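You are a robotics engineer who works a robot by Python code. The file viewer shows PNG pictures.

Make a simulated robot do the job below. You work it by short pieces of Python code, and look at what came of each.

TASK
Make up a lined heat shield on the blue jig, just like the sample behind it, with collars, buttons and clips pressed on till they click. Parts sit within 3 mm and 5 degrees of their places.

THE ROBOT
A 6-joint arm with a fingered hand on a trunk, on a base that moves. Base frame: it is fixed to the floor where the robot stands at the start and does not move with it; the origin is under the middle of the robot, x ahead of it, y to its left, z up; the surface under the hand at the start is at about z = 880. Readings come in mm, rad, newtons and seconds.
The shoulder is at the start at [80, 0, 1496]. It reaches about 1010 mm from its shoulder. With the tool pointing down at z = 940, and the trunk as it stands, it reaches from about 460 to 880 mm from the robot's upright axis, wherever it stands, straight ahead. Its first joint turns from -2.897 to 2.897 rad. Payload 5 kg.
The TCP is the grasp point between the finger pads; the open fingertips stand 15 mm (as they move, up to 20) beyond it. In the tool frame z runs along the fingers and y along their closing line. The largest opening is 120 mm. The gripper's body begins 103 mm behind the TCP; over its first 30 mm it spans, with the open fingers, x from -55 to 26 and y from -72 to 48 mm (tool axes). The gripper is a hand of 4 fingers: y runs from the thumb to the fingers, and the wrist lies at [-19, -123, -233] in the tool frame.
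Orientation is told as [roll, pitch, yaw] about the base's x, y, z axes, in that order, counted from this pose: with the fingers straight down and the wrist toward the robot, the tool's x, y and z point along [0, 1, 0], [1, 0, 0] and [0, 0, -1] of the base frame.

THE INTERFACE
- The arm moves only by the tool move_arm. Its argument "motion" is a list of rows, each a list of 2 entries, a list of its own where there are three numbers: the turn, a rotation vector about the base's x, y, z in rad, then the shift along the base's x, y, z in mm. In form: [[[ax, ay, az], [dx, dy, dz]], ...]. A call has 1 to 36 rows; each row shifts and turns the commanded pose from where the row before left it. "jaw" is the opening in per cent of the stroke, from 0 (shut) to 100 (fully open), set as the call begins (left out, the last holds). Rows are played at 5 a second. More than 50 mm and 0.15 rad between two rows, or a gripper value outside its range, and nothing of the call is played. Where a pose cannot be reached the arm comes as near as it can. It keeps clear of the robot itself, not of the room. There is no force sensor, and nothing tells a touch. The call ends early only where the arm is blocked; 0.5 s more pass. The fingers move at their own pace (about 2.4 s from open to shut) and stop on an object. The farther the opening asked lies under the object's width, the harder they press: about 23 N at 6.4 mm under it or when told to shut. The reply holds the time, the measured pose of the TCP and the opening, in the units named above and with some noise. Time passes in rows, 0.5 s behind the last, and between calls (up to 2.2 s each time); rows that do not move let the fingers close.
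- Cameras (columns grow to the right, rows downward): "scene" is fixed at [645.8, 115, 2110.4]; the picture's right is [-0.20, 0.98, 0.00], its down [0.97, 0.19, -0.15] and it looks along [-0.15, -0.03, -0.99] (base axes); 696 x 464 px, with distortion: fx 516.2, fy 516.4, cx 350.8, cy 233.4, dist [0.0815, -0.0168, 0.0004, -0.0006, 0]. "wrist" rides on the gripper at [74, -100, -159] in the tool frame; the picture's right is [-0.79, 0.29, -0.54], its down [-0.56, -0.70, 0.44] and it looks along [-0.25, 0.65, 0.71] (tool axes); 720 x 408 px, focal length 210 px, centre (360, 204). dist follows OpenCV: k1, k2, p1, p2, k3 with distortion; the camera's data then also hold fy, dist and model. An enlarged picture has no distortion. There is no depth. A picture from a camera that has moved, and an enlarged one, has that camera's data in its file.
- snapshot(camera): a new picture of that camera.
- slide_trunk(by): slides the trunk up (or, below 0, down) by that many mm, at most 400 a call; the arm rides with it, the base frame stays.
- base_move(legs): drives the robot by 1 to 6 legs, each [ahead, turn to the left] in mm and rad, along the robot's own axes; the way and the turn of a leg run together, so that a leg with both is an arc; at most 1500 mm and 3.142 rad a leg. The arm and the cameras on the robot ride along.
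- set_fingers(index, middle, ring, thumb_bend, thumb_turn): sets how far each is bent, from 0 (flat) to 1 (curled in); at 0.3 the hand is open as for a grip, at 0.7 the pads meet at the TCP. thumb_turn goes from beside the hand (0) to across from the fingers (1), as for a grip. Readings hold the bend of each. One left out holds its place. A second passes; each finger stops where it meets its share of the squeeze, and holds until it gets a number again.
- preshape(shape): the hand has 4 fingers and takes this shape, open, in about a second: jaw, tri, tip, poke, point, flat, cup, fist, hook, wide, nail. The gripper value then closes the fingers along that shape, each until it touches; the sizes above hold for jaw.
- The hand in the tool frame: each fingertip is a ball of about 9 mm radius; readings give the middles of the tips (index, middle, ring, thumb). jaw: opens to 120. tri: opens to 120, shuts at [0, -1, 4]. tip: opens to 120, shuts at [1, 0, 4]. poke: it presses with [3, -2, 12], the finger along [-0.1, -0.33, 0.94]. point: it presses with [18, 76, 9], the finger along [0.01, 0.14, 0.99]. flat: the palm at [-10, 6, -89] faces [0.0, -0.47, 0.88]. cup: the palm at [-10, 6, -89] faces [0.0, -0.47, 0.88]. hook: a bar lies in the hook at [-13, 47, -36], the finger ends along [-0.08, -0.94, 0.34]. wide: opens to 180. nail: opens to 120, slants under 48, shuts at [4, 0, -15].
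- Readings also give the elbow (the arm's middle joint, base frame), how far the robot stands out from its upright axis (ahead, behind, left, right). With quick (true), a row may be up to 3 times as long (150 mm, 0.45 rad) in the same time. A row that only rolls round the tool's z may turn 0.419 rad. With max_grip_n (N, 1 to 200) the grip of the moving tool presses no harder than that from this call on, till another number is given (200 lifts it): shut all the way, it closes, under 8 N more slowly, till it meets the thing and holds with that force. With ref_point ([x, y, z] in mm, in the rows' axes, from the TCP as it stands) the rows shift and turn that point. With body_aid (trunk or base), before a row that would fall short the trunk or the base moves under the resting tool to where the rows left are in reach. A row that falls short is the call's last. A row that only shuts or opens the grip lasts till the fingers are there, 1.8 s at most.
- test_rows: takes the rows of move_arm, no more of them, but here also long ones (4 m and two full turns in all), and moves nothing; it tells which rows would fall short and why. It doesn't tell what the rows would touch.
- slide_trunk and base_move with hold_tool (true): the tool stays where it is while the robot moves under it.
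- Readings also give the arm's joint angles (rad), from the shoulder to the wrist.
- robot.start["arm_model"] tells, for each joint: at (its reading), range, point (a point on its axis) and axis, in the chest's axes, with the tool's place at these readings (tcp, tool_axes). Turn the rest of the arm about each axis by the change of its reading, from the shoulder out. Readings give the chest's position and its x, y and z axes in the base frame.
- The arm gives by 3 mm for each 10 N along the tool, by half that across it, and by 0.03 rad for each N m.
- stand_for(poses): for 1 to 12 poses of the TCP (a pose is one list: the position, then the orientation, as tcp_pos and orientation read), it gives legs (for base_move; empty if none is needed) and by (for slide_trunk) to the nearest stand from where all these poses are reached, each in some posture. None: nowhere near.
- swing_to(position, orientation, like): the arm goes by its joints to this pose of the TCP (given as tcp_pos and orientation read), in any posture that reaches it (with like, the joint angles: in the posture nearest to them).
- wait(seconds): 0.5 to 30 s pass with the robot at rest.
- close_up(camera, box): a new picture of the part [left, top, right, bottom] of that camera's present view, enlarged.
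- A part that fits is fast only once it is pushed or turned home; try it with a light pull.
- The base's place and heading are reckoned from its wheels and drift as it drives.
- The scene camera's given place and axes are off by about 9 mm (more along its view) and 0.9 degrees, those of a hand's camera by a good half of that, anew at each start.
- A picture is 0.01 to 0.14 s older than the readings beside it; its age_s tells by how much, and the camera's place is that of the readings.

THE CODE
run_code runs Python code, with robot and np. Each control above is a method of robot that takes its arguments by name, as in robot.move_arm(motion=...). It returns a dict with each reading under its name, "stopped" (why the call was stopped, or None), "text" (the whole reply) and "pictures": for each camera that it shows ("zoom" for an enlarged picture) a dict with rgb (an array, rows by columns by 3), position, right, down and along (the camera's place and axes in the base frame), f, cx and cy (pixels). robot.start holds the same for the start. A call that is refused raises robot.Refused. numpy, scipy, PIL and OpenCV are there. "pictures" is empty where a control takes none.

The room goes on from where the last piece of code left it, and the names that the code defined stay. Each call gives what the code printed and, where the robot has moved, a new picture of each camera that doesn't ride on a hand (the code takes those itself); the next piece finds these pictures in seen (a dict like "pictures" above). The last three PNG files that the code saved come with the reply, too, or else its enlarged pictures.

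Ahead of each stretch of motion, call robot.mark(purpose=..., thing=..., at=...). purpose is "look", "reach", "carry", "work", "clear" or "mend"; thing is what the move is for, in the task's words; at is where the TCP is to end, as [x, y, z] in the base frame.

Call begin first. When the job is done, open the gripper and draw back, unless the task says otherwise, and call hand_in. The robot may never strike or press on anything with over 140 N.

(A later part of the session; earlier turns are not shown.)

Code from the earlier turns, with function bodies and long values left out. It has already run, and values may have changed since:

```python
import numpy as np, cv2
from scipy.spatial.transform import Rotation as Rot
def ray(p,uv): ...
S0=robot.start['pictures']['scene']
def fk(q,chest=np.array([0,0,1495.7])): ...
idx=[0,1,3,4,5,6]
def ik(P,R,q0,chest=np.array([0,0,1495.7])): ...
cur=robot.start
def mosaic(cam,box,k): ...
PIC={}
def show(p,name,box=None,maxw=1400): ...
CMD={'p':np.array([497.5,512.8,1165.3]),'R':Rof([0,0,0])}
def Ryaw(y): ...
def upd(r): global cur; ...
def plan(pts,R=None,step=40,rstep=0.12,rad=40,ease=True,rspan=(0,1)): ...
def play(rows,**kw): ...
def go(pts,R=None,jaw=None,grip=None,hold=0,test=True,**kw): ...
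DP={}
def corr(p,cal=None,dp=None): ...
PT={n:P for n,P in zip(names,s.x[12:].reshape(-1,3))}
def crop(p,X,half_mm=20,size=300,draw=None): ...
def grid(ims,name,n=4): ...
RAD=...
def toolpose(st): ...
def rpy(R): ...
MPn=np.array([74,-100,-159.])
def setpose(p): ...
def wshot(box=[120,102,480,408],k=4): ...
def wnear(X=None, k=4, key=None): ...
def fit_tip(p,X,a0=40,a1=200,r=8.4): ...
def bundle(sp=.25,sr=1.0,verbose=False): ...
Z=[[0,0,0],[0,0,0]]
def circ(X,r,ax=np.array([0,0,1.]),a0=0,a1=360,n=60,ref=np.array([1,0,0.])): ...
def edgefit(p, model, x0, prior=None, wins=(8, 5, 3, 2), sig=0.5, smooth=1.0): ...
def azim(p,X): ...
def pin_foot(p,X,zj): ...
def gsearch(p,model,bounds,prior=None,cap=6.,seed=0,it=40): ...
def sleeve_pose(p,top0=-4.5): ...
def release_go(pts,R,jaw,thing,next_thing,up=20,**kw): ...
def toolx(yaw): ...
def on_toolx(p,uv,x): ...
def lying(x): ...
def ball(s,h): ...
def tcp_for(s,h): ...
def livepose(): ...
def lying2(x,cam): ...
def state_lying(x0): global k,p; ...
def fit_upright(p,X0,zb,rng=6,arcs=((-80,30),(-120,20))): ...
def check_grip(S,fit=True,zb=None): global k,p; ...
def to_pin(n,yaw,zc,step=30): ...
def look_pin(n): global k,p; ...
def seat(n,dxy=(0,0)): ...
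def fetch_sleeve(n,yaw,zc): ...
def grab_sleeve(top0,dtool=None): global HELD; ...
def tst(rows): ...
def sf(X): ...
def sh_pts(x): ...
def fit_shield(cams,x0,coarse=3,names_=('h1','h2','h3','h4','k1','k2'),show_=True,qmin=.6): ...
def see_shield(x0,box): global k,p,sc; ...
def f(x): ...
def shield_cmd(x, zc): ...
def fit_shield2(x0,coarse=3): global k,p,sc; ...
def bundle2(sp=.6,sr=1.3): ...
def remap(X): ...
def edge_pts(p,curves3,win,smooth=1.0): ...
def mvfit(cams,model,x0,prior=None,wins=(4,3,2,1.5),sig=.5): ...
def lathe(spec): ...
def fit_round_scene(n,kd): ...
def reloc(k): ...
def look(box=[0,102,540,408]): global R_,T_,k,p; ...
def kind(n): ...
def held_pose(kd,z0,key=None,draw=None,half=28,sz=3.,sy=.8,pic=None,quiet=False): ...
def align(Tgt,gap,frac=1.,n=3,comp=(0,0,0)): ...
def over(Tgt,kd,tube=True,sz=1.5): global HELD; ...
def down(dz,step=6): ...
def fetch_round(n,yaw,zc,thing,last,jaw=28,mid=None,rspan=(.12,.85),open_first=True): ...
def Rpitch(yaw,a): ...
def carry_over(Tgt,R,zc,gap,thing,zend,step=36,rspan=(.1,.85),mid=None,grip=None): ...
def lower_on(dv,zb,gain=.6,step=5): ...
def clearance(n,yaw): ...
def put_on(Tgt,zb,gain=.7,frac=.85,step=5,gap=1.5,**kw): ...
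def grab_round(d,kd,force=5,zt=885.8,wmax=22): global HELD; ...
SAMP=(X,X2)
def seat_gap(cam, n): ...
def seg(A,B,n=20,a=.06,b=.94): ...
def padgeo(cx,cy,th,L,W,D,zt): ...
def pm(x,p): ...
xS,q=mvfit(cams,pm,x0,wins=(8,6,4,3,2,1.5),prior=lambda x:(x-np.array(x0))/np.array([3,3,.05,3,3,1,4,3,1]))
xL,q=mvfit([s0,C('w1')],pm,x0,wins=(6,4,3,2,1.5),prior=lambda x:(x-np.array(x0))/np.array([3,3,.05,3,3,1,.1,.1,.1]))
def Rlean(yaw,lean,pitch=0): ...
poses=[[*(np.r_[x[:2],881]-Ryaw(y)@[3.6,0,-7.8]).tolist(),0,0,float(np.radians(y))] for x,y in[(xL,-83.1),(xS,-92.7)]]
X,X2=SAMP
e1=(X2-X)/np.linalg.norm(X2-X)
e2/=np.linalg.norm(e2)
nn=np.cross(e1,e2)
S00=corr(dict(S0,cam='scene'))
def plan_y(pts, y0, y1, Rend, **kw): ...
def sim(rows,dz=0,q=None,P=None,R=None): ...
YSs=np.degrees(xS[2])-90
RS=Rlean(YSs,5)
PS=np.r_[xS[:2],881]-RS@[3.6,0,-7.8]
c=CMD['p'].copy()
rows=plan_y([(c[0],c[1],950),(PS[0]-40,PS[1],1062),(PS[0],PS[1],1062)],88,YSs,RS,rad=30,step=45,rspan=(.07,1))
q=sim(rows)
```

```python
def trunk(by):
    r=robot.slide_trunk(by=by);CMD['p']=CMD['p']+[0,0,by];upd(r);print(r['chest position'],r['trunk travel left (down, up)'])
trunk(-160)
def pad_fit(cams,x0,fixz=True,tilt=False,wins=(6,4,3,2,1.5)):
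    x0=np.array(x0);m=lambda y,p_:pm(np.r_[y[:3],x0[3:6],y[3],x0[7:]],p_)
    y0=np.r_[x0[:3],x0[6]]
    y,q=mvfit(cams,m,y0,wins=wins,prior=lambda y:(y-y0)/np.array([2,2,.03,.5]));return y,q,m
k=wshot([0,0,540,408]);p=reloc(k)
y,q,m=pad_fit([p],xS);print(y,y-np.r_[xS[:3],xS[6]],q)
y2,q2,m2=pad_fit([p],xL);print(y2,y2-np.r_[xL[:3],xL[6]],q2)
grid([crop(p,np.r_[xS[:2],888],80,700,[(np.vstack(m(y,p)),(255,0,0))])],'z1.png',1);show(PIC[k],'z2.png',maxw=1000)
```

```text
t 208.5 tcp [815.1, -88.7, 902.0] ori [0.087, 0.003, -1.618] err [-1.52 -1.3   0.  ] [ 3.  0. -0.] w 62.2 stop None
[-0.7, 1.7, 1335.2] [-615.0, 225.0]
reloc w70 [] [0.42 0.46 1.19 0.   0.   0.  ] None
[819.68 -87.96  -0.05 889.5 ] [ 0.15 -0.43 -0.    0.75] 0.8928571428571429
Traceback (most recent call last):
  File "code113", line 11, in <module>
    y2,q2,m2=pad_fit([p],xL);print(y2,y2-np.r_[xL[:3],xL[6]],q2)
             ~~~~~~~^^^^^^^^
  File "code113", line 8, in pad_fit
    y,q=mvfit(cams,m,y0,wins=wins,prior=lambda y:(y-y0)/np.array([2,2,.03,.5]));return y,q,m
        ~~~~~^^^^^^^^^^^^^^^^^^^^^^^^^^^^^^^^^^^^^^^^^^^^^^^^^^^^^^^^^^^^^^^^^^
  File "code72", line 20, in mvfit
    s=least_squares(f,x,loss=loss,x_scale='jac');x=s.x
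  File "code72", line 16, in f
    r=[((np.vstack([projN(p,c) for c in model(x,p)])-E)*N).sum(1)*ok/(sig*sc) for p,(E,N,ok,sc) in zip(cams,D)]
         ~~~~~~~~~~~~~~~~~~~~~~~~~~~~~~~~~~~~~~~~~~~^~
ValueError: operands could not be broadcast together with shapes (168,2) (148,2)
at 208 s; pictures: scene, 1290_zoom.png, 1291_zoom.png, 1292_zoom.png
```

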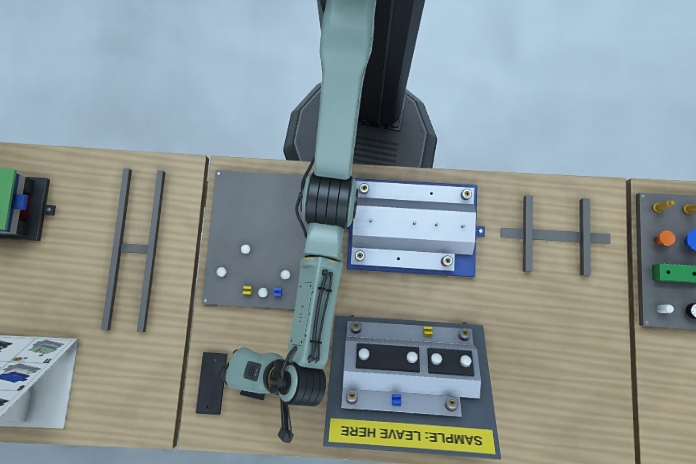

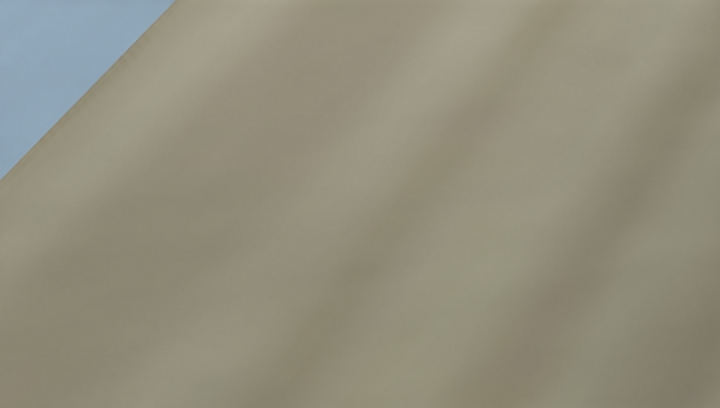

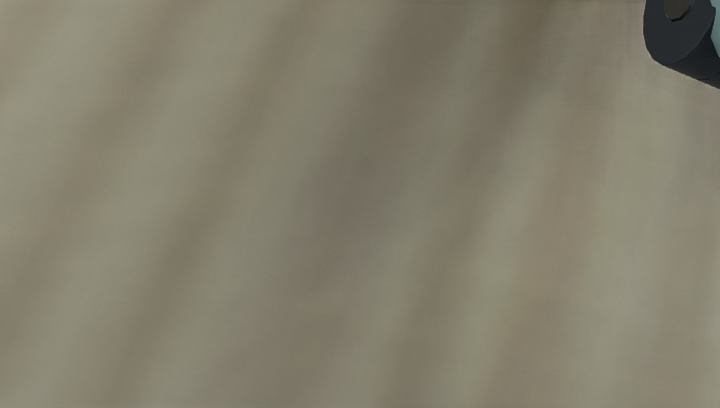

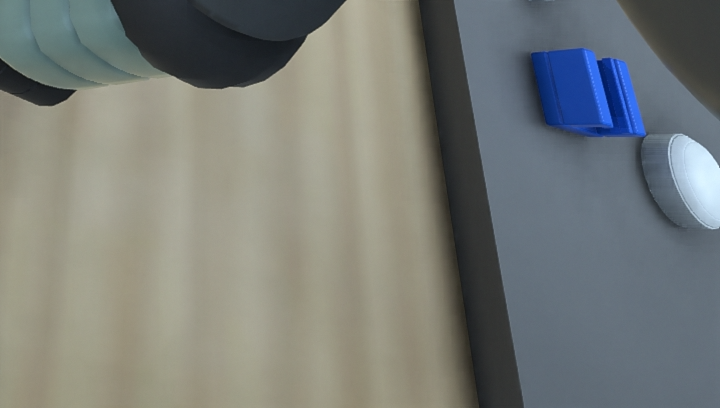

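```python
def pm(x,p,face=None):
    K,H=padgeo(*x[:7]);dz=np.array([0,0,x[7]]);out=[]
    for i in range(4):
        A,B=K[i],K[(i+1)%4];out.append(seg(A,B))
        if face[i]: out.append(seg(A-dz,B-dz))
    return out+[circ(h,x[8],n=24) for h in H]
def facing(x,p):
    K,H=padgeo(*x[:7]);c=np.r_[x[:2],x[6]]
    return [((K[i]+K[(i+1)%4])/2-c)@(p['position']-K[i])/np.linalg.norm((K[i]+K[(i+1)%4])/2-c)>15 for i in range(4)]
def pad_fit(cams,x0,wins=(6,4,3,2,1.5)):
    x0=np.array(x0);m=lambda y,p_:pm(np.r_[y[:3],x0[3:6],y[3],x0[7:]],p_,facing(x0,p_))
    y0=np.r_[x0[:3],x0[6]]
    y,q=mvfit(cams,m,y0,wins=wins,prior=lambda y:(y-y0)/np.array([2,2,.03,.5]));return y,q,m
P=np.r_[y[:2],881.5]-RS@[2.5,0,2.8];print(P)
go([(P[0]+.8,P[1]+.5,895),(P[0]+.8,P[1]+.5,885.3)],jaw=49,step=6,rad=4)
print(cur['fingertips'])
k=wshot([180,102,540,408]);p=reloc(k);y,q,m=pad_fit([p],xS);t,R=toolpose(cur);t=t+DP[k][:3];print(t,y,q,R.T@(np.r_[y[:2],y[3]-7.5]-t))
grid([crop(p,np.r_[xS[:2],888],65,800,[(np.vstack(m(y,p)),(255,0,0))])],'z1.png',1)
```

```text
[816.94 -87.84 884.07]
t 210.0 tcp [817.0, -87.6, 885.5] ori [0.087, 0.003, -1.618] err [-0.74 -0.26  0.2 ] [ 3.  0. -0.] w 58.9 stop None
[[1.1, 38.1, -6.8], [-10.4, -3.9, -55.7], [-32.9, -8.0, -64.4], [-0.1, -39.1, -7.9]]
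reloc w71 [] [-0.35  0.79  0.31  0.    0.    0.  ] None
[816.65 -86.81 885.81] [819.77 -86.52  -0.05 889.88] 0.7905405405405406 [ 2.79 -0.43  3.7 ]
at 210 s; pictures: scene, z1.png
```

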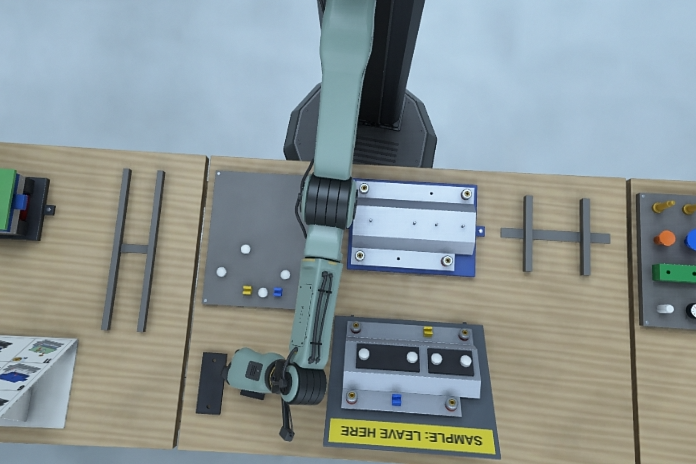

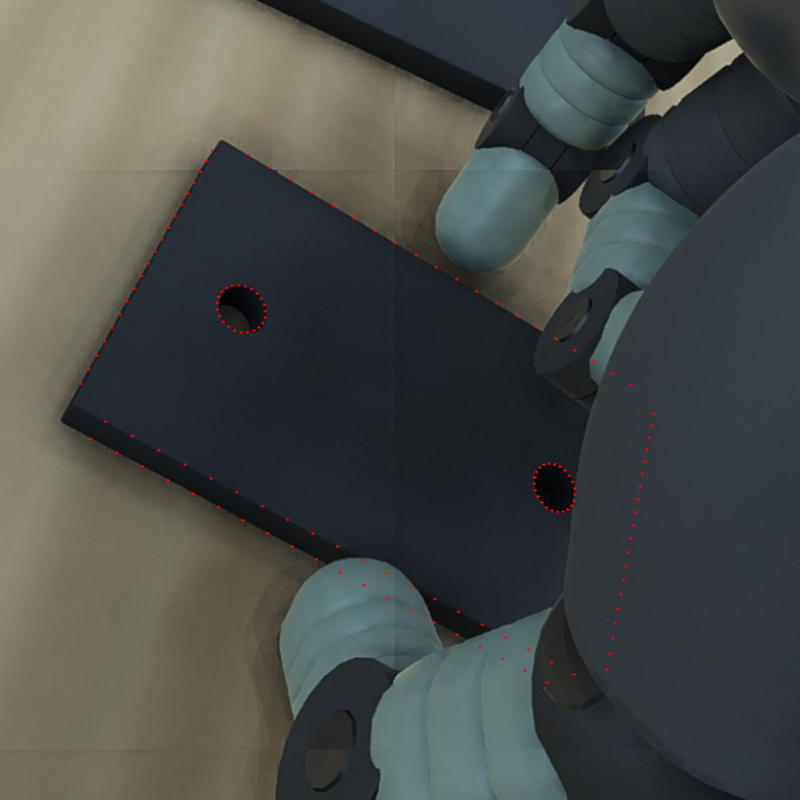

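```python
play([[[0,0,0],[0,0,-3.2]],[[0,0,0],[0,0,-3.2]]],jaw=45,max_grip_n=8);print(cur['fingertips'][0],cur['fingertips'][3])
play([[[0,0,0],[0,0,-1.2]]]*3+[Z,Z],jaw=0,max_grip_n=5);print(cur['fingertips'][0],cur['fingertips'][3])
def pad_held(x0,z0,sz=1.,show_=True):
    # pad pose in the tool frame: centre of its top face, turn about the tool's z, and two tilts
    t,R=T_,R_;L,W,D=x0[3:6];q=p
    def geo(y):
        Rp=R@Rot.from_rotvec(y[3:]/100).as_matrix();return t+R@y[:3],Rp
    def m(y):
        c,Rp=geo(y);f=lambda a,b,h=0:c+Rp@[a,b,h]
        return [seg(f(L/2,-W/2),f(L/2,W/2)),seg(f(L/2,W/2),f(16,W/2)),seg(f(L/2,-W/2,7.6),f(20,-W/2,7.6)),seg(f(L/2,-W/2),f(20,-W/2),10),
                circ(f(D/2,0),4.03,-Rp[:,2],n=30)]+([circ(f(-D/2,0),4.03,-Rp[:,2],n=30)] if D<80 else [])
    y0=np.array(z0,float);pr=lambda y:(y-y0)/np.array([3,1.5,sz,8,8,8])
    y,s_=gsearch(q,m,[(y0[0]-4,y0[0]+4),(y0[1]-3,y0[1]+3),(y0[2]-2.5*sz,y0[2]+2.5*sz)]+[(v-14,v+14) for v in y0[3:]],pr,it=60,cap=3)
    y,ql,E=edgefit(q,m,y,prior=pr,wins=(3,2,1.5));c,Rp=geo(y)
    H=[c+Rp@[s*D/2,0,7.6] for s in(-1,1)];print('pad',y,round(ql,2),'holes (under side)',H,'normal',-Rp[:,2]*100)
    im=crop(q,t,70,800,[(np.vstack(m(y)),(255,0,0))]);grid([((im/255.)**.7*255).astype(np.uint8)],'z1.png',1)
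    return y,H,Rp
look([180,102,540,408]);print(T_)
zt=(R_.T@(np.r_[xS[:2],889.5]-T_))[2]
HP,H,Rp=pad_held(xS,[2.8,-.5,zt,0,-8.7,0])
```

```text
t 210.8 tcp [817.9, -87.0, 882.6] ori [0.091, 0.003, -1.614] err [0.16 0.34 3.7 ] [ 3. -4.  4.] w 56.4 stop None
[0.5, 33.8, -7.3] [1.2, -35.1, -10.2]
t 212.0 tcp [817.3, -86.0, 879.3] ori [0.091, 0.003, -1.614] err [-0.44  1.34  4.  ] [ 3. -4.  4.] w 53.2 stop None
[2.4, 34.5, -10.4] [2.1, -35.8, -11.2]
reloc w72 [] [-0.54 -0.58  0.4   0.    0.    0.  ] None
[816.76 -86.58 879.7 ]
pad [ 4.44 -0.38 -9.6   0.14 -9.77  0.32] 0.84 holes (under side) [array([790.27, -84.96, 882.27]), array([850.27, -87.74, 881.86])] normal [  0.65  -0.48 100.  ]
at 212 s; pictures: scene, z1.png
```

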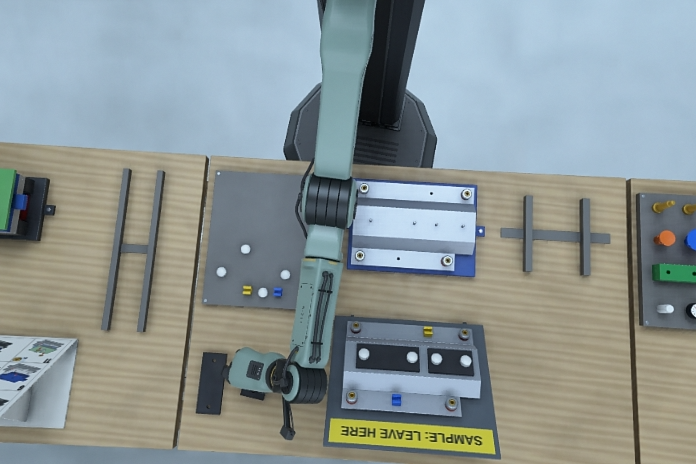

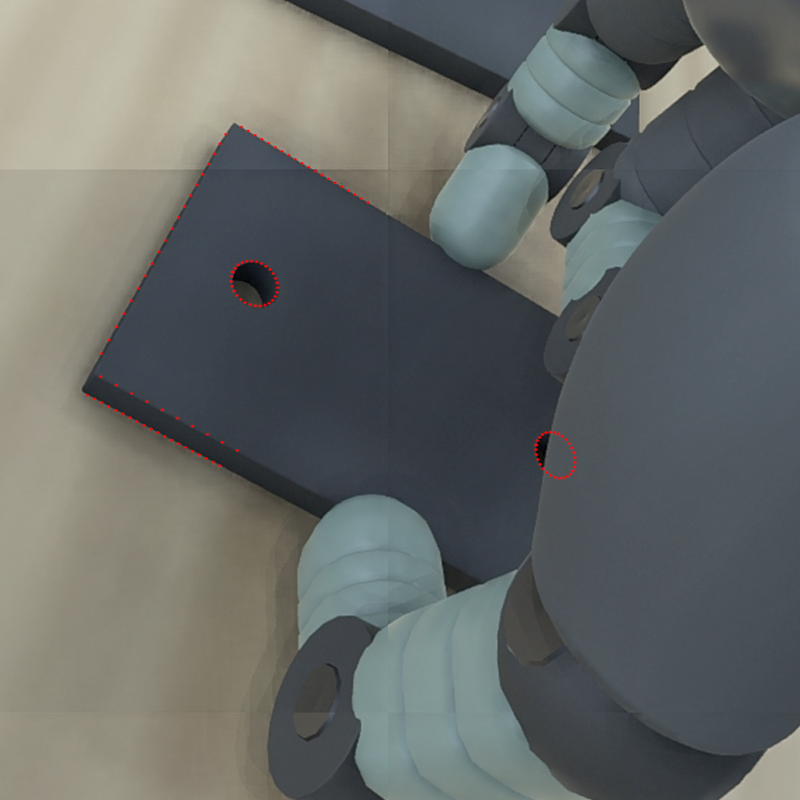

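```python
GS=(PT['Jst3']+PT['Jst4'])/2;GL=(PT['Jst1']+PT['Jst2'])/2
robot.mark(purpose='carry',thing='short black pad',at=[GS[0],GS[1],929.])
play([[[0,0,0],[0,0,z]] for z in(2,4,6,7)],jaw=0,max_grip_n=5);print(cur['fingertips'][0],cur['fingertips'][3])
look([180,102,540,408]);print(T_)
HP,H,Rp=pad_held(xS,HP,sz=1.5)
```

```text
t 213.2 tcp [816.6, -86.6, 894.3] ori [0.088, 0.001, -1.616] err [-1.14  0.74  0.  ] [ 1. -1.  2.] w 53.1 stop None
[2.4, 34.5, -10.4] [2.1, -35.8, -11.2]
reloc w73 [] [-0.05  0.48 -0.65  0.    0.    0.  ] None
[816.55 -86.12 893.65]
pad [  4.21  -0.22  -9.5    1.78 -10.54  -0.13] 0.83 holes (under side) [array([789.79, -84.63, 896.4 ]), array([849.79, -87.21, 895.36])] normal [ 1.66 -1.95 99.97]
at 213 s; pictures: scene, z1.png
```

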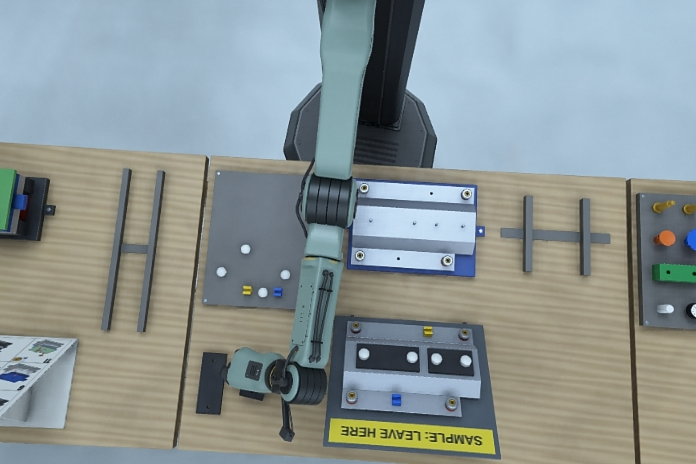

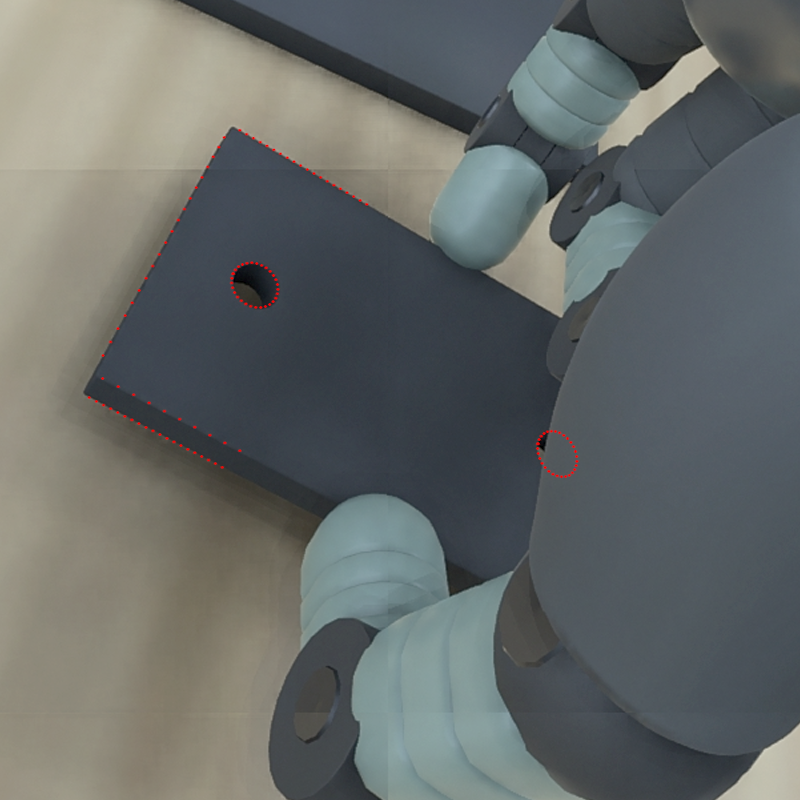

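```python
def pad_target(HP,A,B,gap):
    u=(B-A)/np.linalg.norm(B-A);u[2]=0;Rp=np.array([u,np.cross([0,0,-1.],u),[0,0,-1.]]).T
    R=Rp@Rot.from_rotvec(HP[3:]/100).as_matrix().T;c=(A+B)/2+[0,0,gap+7.6]
    return c-R@HP[:3],R
P,R=pad_target(HP,PT['Jst3'],PT['Jst4'],5);print(P,rpy(R))
c=CMD['p'].copy()
for rs in[(0.02,.8),(0.02,.9)]:
    rowsP=plan([(c[0]-8,c[1],945),(600,-40,968),(P[0],P[1],968),P],R,rad=40,step=36,rspan=rs)
    print(len(rowsP),tst(rowsP+[[[0,0,0],[0,0,-22]]]))
q=sim(rowsP,-160)
```

```text
[403.51 276.78 948.97] [ 0.11 -0.02  0.12]
22 OK
21 OK
[817. -87. 901.] 0 [-0.05  0.99  0.65 -0.65 -1.62  1.66] elbow [ 442.   19. 1146.] wrist [ 783.   37. 1131.] cam [ 881.   10. 1066.]
[757. -75. 951.] 0 [-0.06  0.71  1.35 -0.64 -1.81  1.21] elbow [ 375.   17. 1053.] wrist [ 692.   36. 1181.] cam [ 794.   35. 1116.]
[657. -53. 962.] 0 [-0.07  0.44  1.9  -0.56 -1.88  0.84] elbow [288.  14. 984.] wrist [ 559.   32. 1192.] cam [ 657.   63. 1127.]
[575.   1. 968.] 0 [-0.14  0.25  2.23 -0.45 -1.93  0.61] elbow [218.  19. 951.] wrist [ 453.   51. 1197.] cam [ 537.  111. 1133.]
[520.  89. 968.] 0 [-0.31  0.15  2.39 -0.37 -1.93  0.51] elbow [174.  30. 939.] wrist [ 388.   97. 1197.] cam [ 449.  181. 1133.]
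[466. 176. 968.] 0 [-0.51  0.09  2.47 -0.29 -1.93  0.43] elbow [145.  36. 934.] wrist [ 337.  143. 1196.] cam [ 369.  241. 1132.]
[412. 264. 966.] 0 [-0.77  0.08  2.47 -0.33 -1.93  0.46] elbow [132.  50. 933.] wrist [ 291.  204. 1194.] cam [ 303.  307. 1130.]
[404. 277. 949.] 0 [-0.82  0.05  2.43 -0.35 -1.87  0.52] elbow [120.  43. 931.] wrist [ 283.  218. 1176.] cam [ 294.  321. 1113.]
at 213 s; pictures: scene
```

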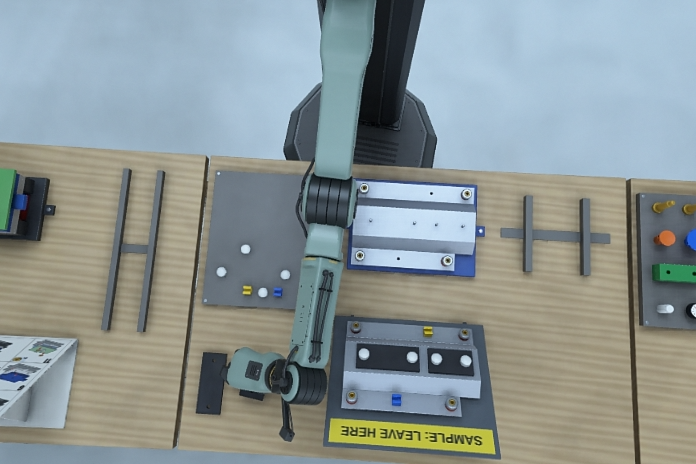

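```python
play(rowsP);print(cur['fingertips'][0],cur['fingertips'][3])
RAD['st']=(1.55,1)
look([0,0,540,408]);print(T_)
HP,H,Rp=pad_held(xS,HP,sz=1.2)
print(PT['Jst3']-H[0],PT['Jst4']-H[1])
sP=corr(mosaic('scene',[400,185,490,262],6));grid([crop(sP,GS,70,600,[(circ(h+[0,0,7.6],4),(255,0,0)) for h in H])],'z2.png',1)
```

```text
t 218.1 tcp [403.0, 276.9, 948.8] ori [0.104, -0.019, 0.121] err [-0.51  0.12 -0.17] [-1. -1. -3.] w 52.9 stop None
[2.4, 34.5, -10.4] [2.1, -35.8, -11.2]
reloc w74 ['scrR', 'TD', 'Jk1'] [-0.64 -0.27 -0.87  0.02  0.01 -2.11] 1.3
[402.27 276.41 947.93]
pad [  4.52  -0.27  -9.01   1.14 -10.4   -0.19] 0.86 holes (under side) [array([405.09, 250.08, 949.75]), array([397.82, 309.7 , 949.75])] normal [ -0.76  -0.1  100.  ]
[ 1.4   0.05 -3.5 ] [ 1.15 -0.04 -3.5 ]
at 218 s; pictures: scene, z1.png, z2.png
```

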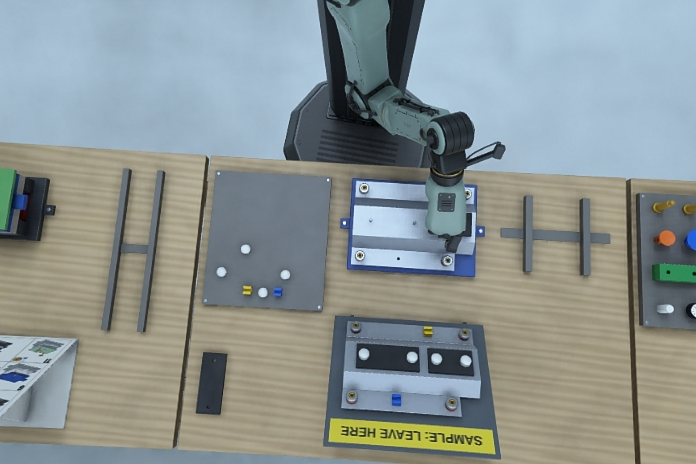

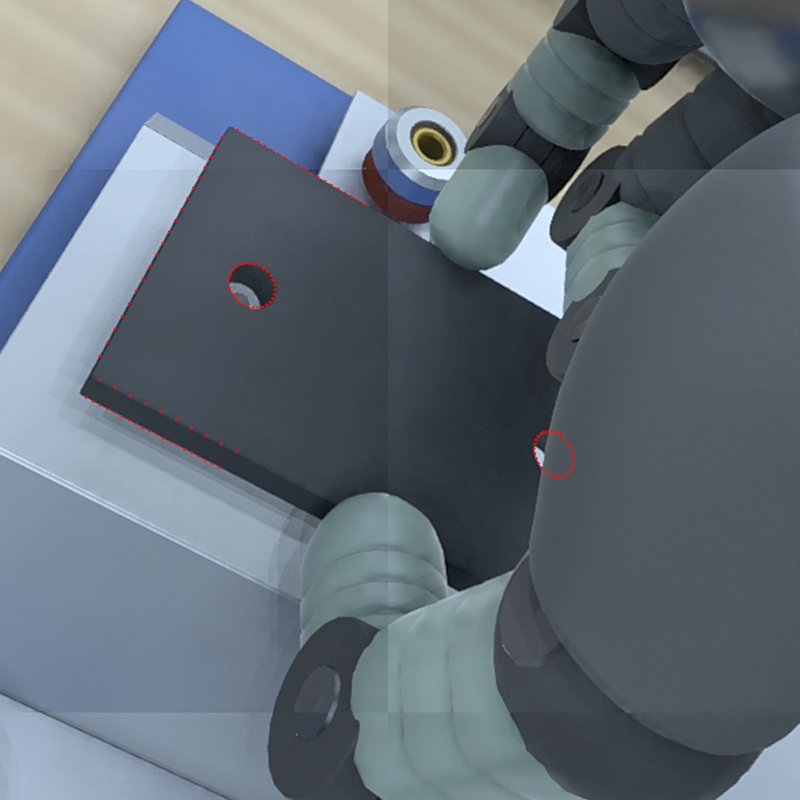

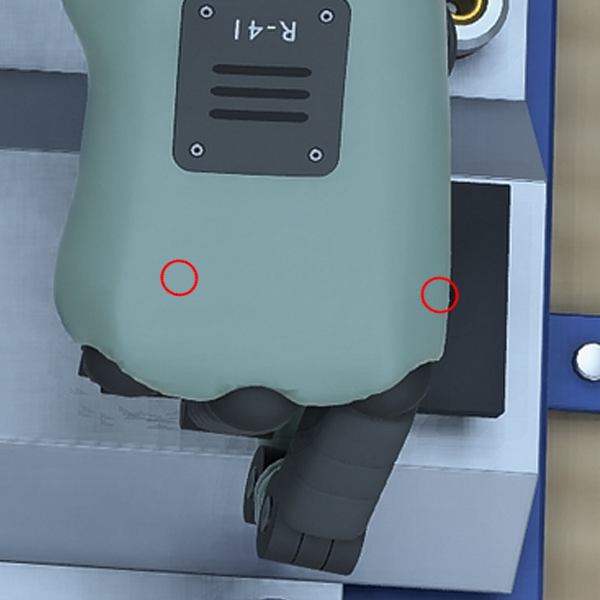

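```python
play([[[0,0,0],[1.0,0,-1]],[[0,0,0],[0,0,-2.5]]]+[[[0,0,0],[0,0,-4.8]]]*3)
look([0,0,540,408]);print(T_)
HP,H,Rp=pad_held(xS,HP,sz=1.2)
print(PT['Jst3']-H[0],PT['Jst4']-H[1])
```

```text
t 219.4 tcp [402.4, 277.2, 932.9] ori [0.104, -0.019, 0.121] err [-2.11  0.42  1.83] [-1. -1. -3.] w 53.2 stop None
reloc w75 ['scrR', 'TB', 'TD', 'Jk1'] [-0.2  -0.39 -1.99  0.07 -2.32 -0.97] 3.6
[402.53 276.71 931.16]
pad [  4.62   0.02  -8.98   1.73 -11.23   0.01] 0.82 holes (under side) [array([405.56, 250.46, 933.23]), array([398.33, 310.09, 932.72])] normal [ -0.5   0.8 100. ]
[ 0.92 -0.33 13.02] [ 0.63 -0.42 13.53]
at 219 s; pictures: scene, z1.png
```

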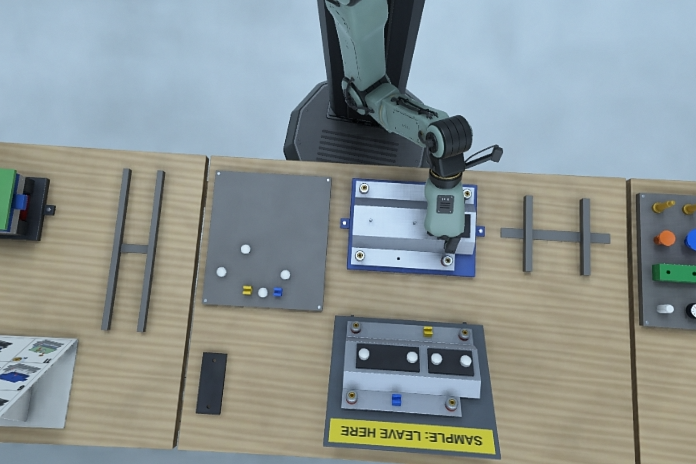

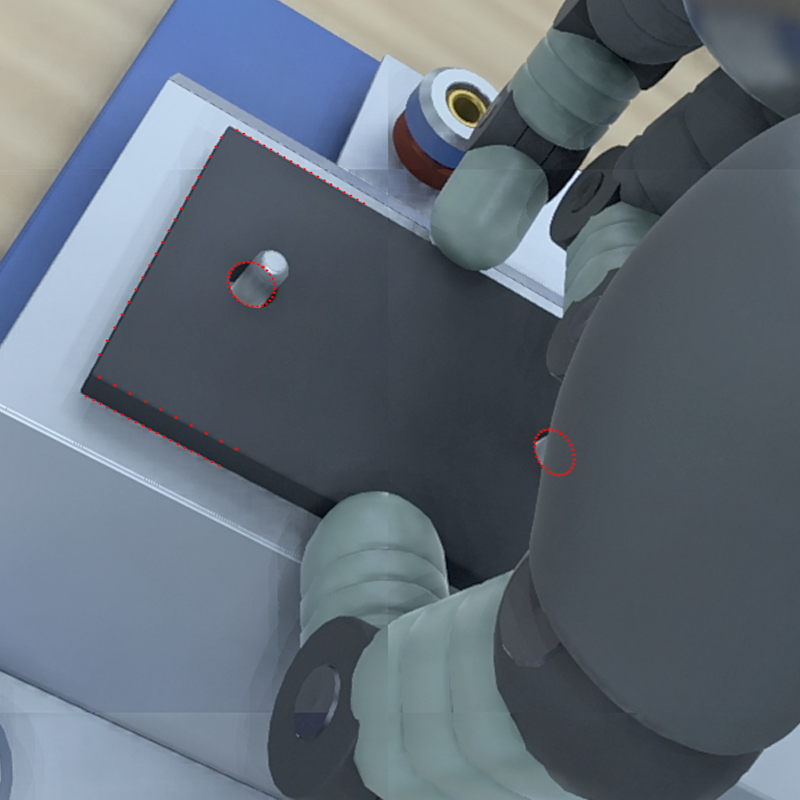

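```python
YL=np.degrees(xL[2])-90;RL=Rlean(YL,8);PL_=np.r_[xL[:2],882]-RL@[2.5,0,2.8];print(PL_)
c=CMD['p'].copy()
robot.mark(purpose='clear',thing='short black pad',at=[c[0],c[1],965.])
play([[[0,0,0],[0,0,1.]],[[0,0,0],[0,0,2.5]],Z],jaw=49)
robot.mark(purpose='reach',thing='long black pad',at=[PL_[0],PL_[1],879.])
c=CMD['p'].copy()
rowsP=plan([(c[0],c[1],966),(600,-50,966),(PL_[0],PL_[1],930),(PL_[0]+.5,PL_[1],899)],RL,rad=35,step=44,rspan=(.15,.95))
t=tst(rowsP+[[[0,0,0],[0,0,-25]]]);print(len(rowsP),t);q=sim(rowsP,-160);assert t=='OK'
play(rowsP);print(cur['fingertips'])
k=wshot([0,0,540,408]);p=reloc(k)
y,q,m=pad_fit([p],xL);t,R=toolpose(cur);t=t+DP[k][:3];print(t,y,y-np.r_[xL[:3],xL[6]],q,R.T@(np.r_[y[:2],y[3]-7.5]-t))
grid([crop(p,np.r_[xL[:2],888],90,700,[(np.vstack(m(y,p)),(255,0,0))])],'z1.png',1)
```

```text
[ 848.95 -185.76  884.42]
t 220.7 tcp [406.0, 277.4, 937.0] ori [0.108, -0.016, 0.126] err [1.49 0.62 2.43] [2. 2. 3.] w 58.1 stop None
19 OK
[405. 277. 943.] 0 [-0.82  0.04  2.42 -0.35 -1.85  0.52] elbow [117.  40. 930.] wrist [ 284.  218. 1171.] cam [ 295.  321. 1107.]
[455. 193. 966.] 0 [-0.5   0.07  2.48 -0.18 -1.9   0.33] elbow [138.  32. 932.] wrist [ 332.  138. 1193.] cam [ 347.  240. 1130.]
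[521.  83. 966.] 0 [-0.23  0.12  2.41 -0.23 -1.88  0.4 ] elbow [165.  20. 936.] wrist [ 386.   72. 1193.] cam [ 436.  163. 1131.]
[587. -27. 966.] 0 [-0.02  0.24  2.23 -0.31 -1.85  0.51] elbow [215.   3. 950.] wrist [ 456.    8. 1193.] cam [ 535.   76. 1131.]
[690. -99. 953.] 0 [ 0.05  0.46  1.82 -0.45 -1.74  0.78] elbow [296. -10. 988.] wrist [ 579.  -23. 1180.] cam [ 677.   14. 1119.]
[ 802. -160.  937.] 0 [ 0.08  0.78  1.16 -0.57 -1.59  1.18] elbow [ 394.  -26. 1075.] wrist [ 723.  -52. 1164.] cam [ 829.  -50. 1104.]
[ 849. -186.  899.] 0 [ 0.1   1.01  0.6  -0.61 -1.36  1.45] elbow [ 444.  -36. 1153.] wrist [ 783.  -70. 1127.] cam [ 888.  -80. 1067.]
t 225.2 tcp [848.8, -186.0, 898.4] ori [0.141, 0.004, -1.445] err [-0.65 -0.24 -0.6 ] [ 4. -1.  5.] w 58.6 stop None
[[1.0, 38.8, -6.0], [-11.8, -4.0, -55.5], [-33.0, -8.6, -66.2], [0.1, -38.1, -6.7]]
reloc w76 [] [-0.42 -0.35 -0.18  0.    0.    0.  ] None
[ 848.38 -186.35  898.22] [ 852.09 -184.92    0.12  888.27] [ 0.29  0.49  0.   -0.77] 0.5945945945945946 [ 1.36 -0.88 17.82]
at 225 s; pictures: scene, z1.png
```

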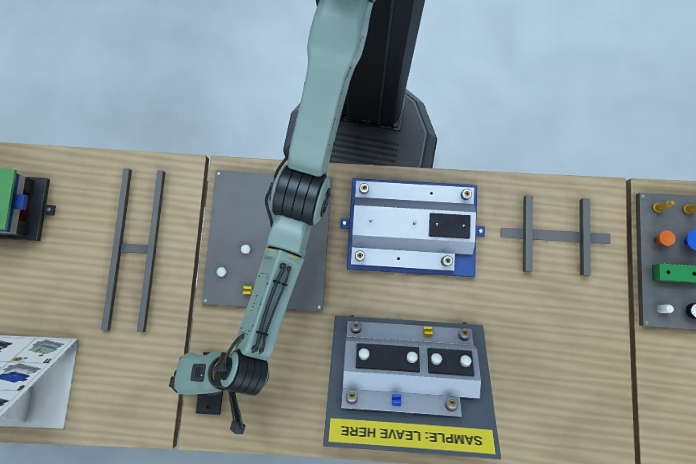

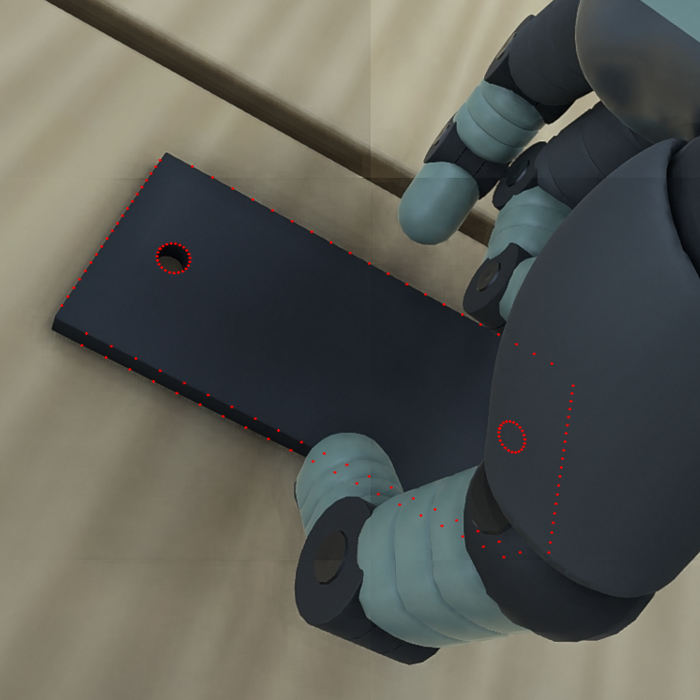

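```python
c=CMD['p'].copy()
go([(c[0]+2.4,c[1]+.7,894),(c[0]+2.4,c[1]+.7,884.5)],step=6,rad=3)
play([[[0,0,0],[0,0,-2.5]],[[0,0,0],[0,0,-2.5]]],jaw=45,max_grip_n=8);print(cur['fingertips'][0],cur['fingertips'][3])
play([[[0,0,0],[0,0,-1.1]]]*3+[Z,Z],jaw=0,max_grip_n=5);print(cur['fingertips'][0],cur['fingertips'][3])
look([180,102,540,408]);print(T_)
zt=(R_.T@(np.r_[xL[:2],889.3]-T_))[2]
HP,H,Rp=pad_held(xL,[2.5,-.5,zt,0,-14,0])
```

```text
t 226.4 tcp [850.8, -186.1, 885.9] ori [0.141, 0.002, -1.445] err [-1.05 -1.04  1.4 ] [ 2. -1.  5.] w 58.5 stop None
t 227.3 tcp [850.1, -185.0, 882.1] ori [0.143, 0.006, -1.445] err [-1.75  0.06  2.6 ] [ 6. -3.  5.] w 56.1 stop None
[0.9, 33.4, -8.0] [1.1, -35.6, -10.3]
t 228.7 tcp [851.4, -186.0, 878.9] ori [0.143, 0.004, -1.443] err [-0.45 -0.94  2.7 ] [ 4. -3.  7.] w 53.0 stop None
[2.0, 32.9, -10.3] [0.4, -35.8, -12.6]
reloc w77 [] [-0.17  0.73  0.21  0.    0.    0.  ] None
[ 851.23 -185.27  879.11]
pad [  2.91  -0.52  -8.54  -1.09 -14.5    0.04] 1.0 holes (under side) [array([ 803.16, -190.95,  880.48]), array([ 902.46, -178.3 ,  880.28])] normal [  0.11   0.7  100.  ]
at 229 s; pictures: scene, z1.png
```

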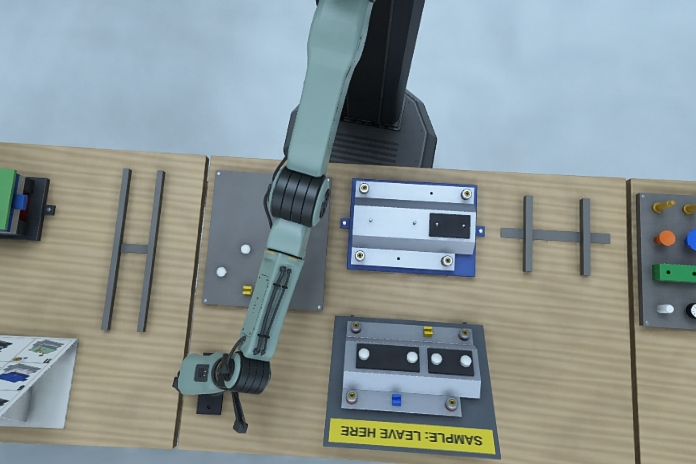

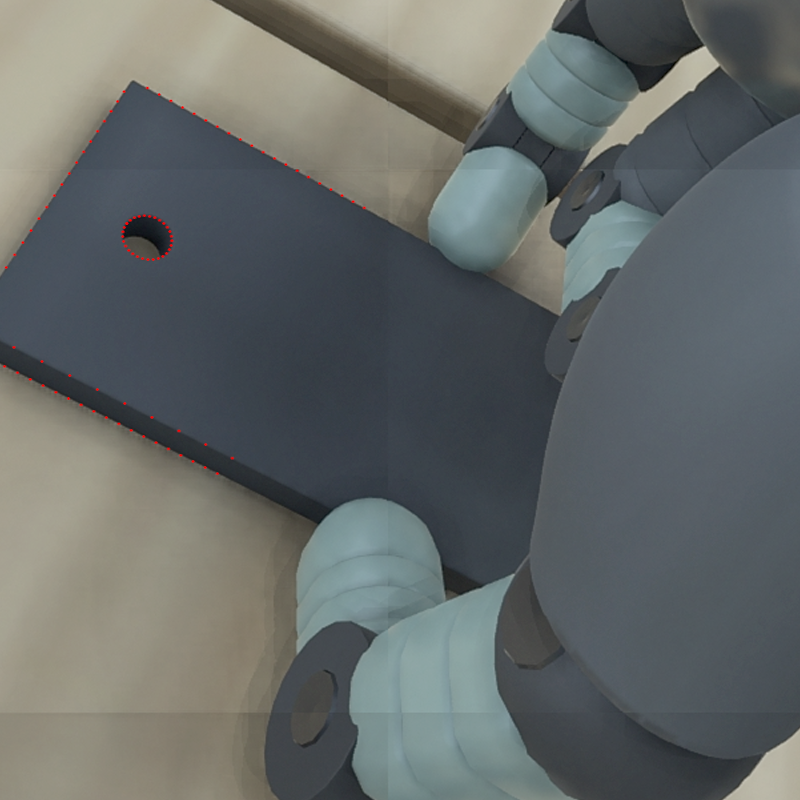

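```python
robot.mark(purpose='carry',thing='long black pad',at=[GL[0],GL[1],931.])
play([[[0,0,0],[0,0,z]] for z in(2,4,6,6)],jaw=0,max_grip_n=5);print(cur['fingertips'][0],cur['fingertips'][3])
look([180,102,540,408]);print(T_)
HP,H,Rp=pad_held(xL,HP,sz=1.5)
P,R=pad_target(HP,PT['Jst1'],PT['Jst2'],5.5);print(P,rpy(R))
c=CMD['p'].copy()
rowsP=plan([(c[0]-8,c[1],945),(600,-60,968),(P[0],P[1],968),P],R,rad=40,step=36,rspan=(.02,.88))
print(len(rowsP),tst(rowsP+[[[0,0,0],[0,0,-22]]]));q=sim(rowsP,-160)
```

```text
t 229.9 tcp [852.4, -187.2, 892.9] ori [0.141, 0.002, -1.445] err [ 0.55 -2.14 -1.3 ] [ 2. -1.  5.] w 53.0 stop None
[0.9, 33.1, -10.9] [0.8, -33.9, -11.8]
reloc w78 [] [-0.61  0.35  0.54  0.    0.    0.  ] None
[ 851.79 -186.85  893.44]
pad [  2.81   0.12  -8.32  -0.83 -14.82   0.3 ] 1.0 holes (under side) [array([ 803.67, -192.93,  894.84]), array([ 903.03, -180.73,  894.11])] normal [  0.64   0.69 100.  ]
[419.09 149.21 950.71] [0.15 0.01 0.13]
20 would fall short: row 18 (row 18: joint 3 at its end (1 is at the shoulder); short by 32.0 mm and 0.0 rad; ano
[ 851. -185.  901.] 0 [ 0.1   1.02  0.59 -0.61 -1.36  1.46] elbow [ 445.  -36. 1156.] wrist [ 785.  -69. 1129.] cam [ 890.  -80. 1069.]
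[ 796. -160.  950.] 0 [ 0.1   0.74  1.29 -0.5  -1.58  1.01] elbow [ 382.  -32. 1062.] wrist [ 703.  -65. 1178.] cam [ 807.  -49. 1118.]
[ 705. -114.  958.] 0 [ 0.1   0.49  1.79 -0.35 -1.7   0.68] elbow [305. -23. 995.] wrist [ 587.  -53. 1187.] cam [ 681.   -5. 1126.]
[614. -66. 966.] 0 [ 0.11  0.3   2.14 -0.17 -1.81  0.41] elbow [238. -17. 959.] wrist [ 484.  -44. 1195.] cam [ 558.   30. 1135.]
[542.   7. 968.] 0 [ 0.04  0.16  2.37 -0.02 -1.88  0.25] elbow [185.  -4. 941.] wrist [ 411.  -14. 1197.] cam [ 459.   81. 1137.]
[475.  85. 968.] 0 [-0.09  0.06  2.51  0.11 -1.92  0.15] elbow [142.   5. 932.] wrist [ 357.   24. 1197.] cam [ 373.  129. 1137.]
[419. 149. 958.] 10 [-0.34 -0.04  2.57 -0.01 -1.89  0.25] elbow [102.   8. 927.] wrist [ 316.   83. 1183.] cam [ 315.  186. 1127.]
[419. 149. 951.] 6 [-0.34 -0.06  2.57 -0.01 -1.86  0.25] elbow [ 93.   4. 927.] wrist [ 313.   82. 1177.] cam [ 315.  186. 1120.]
at 230 s; pictures: scene, z1.png
```

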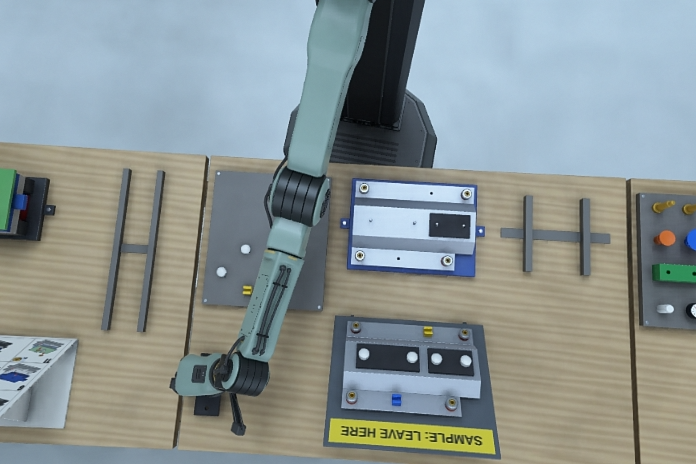

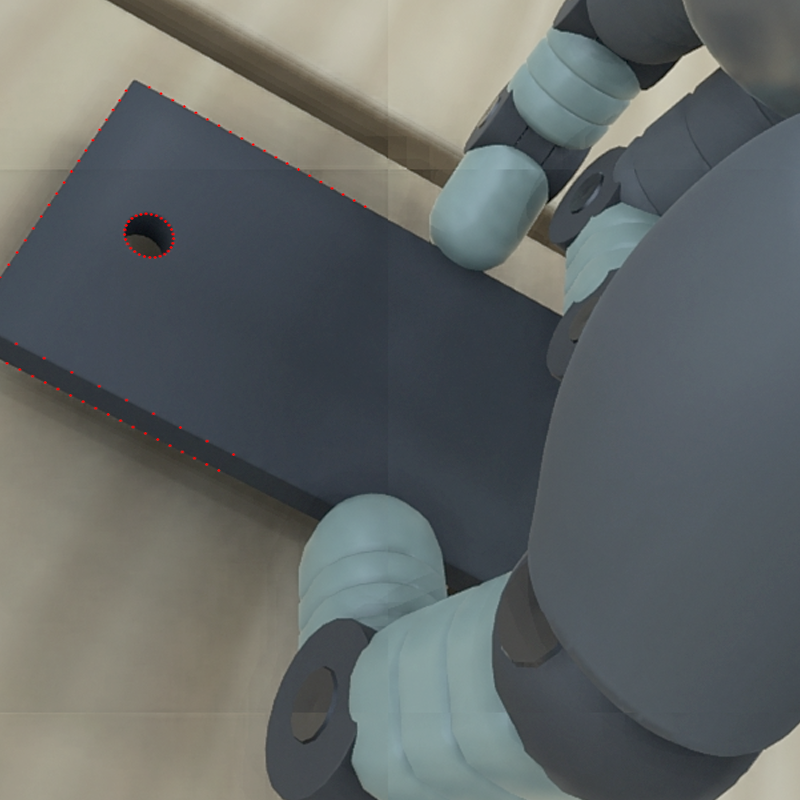

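```python
c=CMD['p'].copy()
for D in(70,110,160):
    rows_=plan([(600,-60,975-D),(P[0],P[1],968-D),P-[0,0,D]],R,rad=40,step=36,rspan=(.0,.88))
    print(D,len(rows_),tst(rows_+[[[0,0,0],[0,0,-22]]]))
    q,e=ik(P-[0,0,22],R,[-.3,0,0,2.3,0,-1.6,.25],np.array([0,0,1335.7+D]));print(q,fk(q,np.array([0,0,1335.7+D]))[2][3])
```

```text
70 19 OK
[-0.34 -0.25  0.    2.41 -0.01 -1.5   0.26] [  18.83  -22.01 1001.97]
110 19 would fall short: row 20 (row 20: the arm would meet the robot's body; short by 18.0 mm and 0.0 rad; the last 
[-0.34 -0.3   0.    2.32 -0.01 -1.37  0.26] [   1.44  -28.21 1045.37]
160 19 would fall short: row 17, 18, 19, 20 (row 17: the arm would meet the robot's body; short by 9.0 mm and 0.0 rad
[-0.34 -0.33  0.    2.19 -0.01 -1.2   0.26] [ -11.49  -32.82 1098.47]
at 230 s; pictures: scene
```

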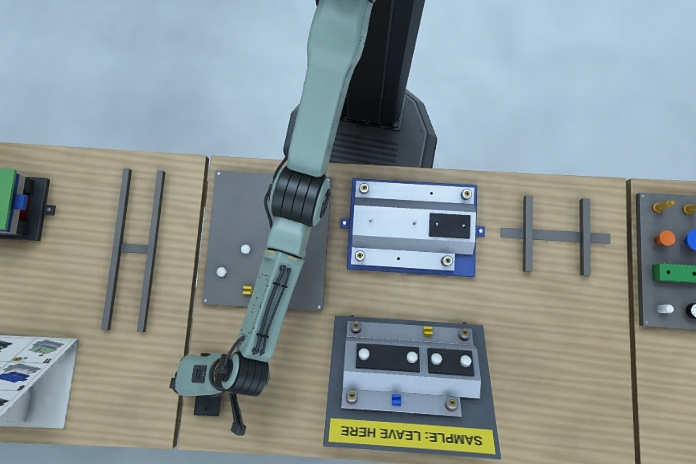

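```python
trunk(60)
c=CMD['p'].copy()
rowsP=plan([(600,-60,968),(P[0],P[1],968),P],R,rad=40,step=36,rspan=(.0,.88))
t=tst(rowsP+[[[0,0,0],[0,0,-22]]]);print(t);assert t=='OK'
play(rowsP);print(cur['fingertips'][0],cur['fingertips'][3])
look([0,0,540,408]);print(T_)
HP,H,Rp=pad_held(xL,HP,sz=1.2)
print(PT['Jst1']-H[0],PT['Jst2']-H[1])
sP=corr(mosaic('scene',[350,190,450,262],6));grid([crop(sP,GL,85,800,[(circ(h+[0,0,7.6],4),(255,0,0)) for h in H])],'z2.png',1)
```

```text
t 231.2 tcp [851.3, -185.7, 953.9] ori [0.141, 0.002, -1.445] err [-0.55 -0.64 -0.3 ] [ 2. -1.  5.] w 53.0 stop None
[1.0, -0.1, 1394.8] [-675.0, 165.0]
OK
t 235.5 tcp [417.5, 147.0, 949.4] ori [0.149, 0.012, 0.128] err [-1.59 -2.21 -1.31] [ 0.  4. -2.] w 53.0 stop None
[0.9, 33.1, -10.9] [0.2, -34.7, -12.5]
reloc w79 ['TD', 'Jk1', 'Jk2'] [ 0.5  -0.07  0.02  0.52  0.07  0.01] 0.5
[417.99 147.02 949.39]
pad [  2.93   0.26  -7.76   0.18 -15.22   0.1 ] 1.0 holes (under side) [array([424.37,  99.1 , 950.04]), array([411.68, 198.4 , 949.77])] normal [ 1.34  0.44 99.99]
[ 1.    1.97 -3.79] [ 1.1   2.06 -3.52]
at 236 s; pictures: scene, z1.png, z2.png
```

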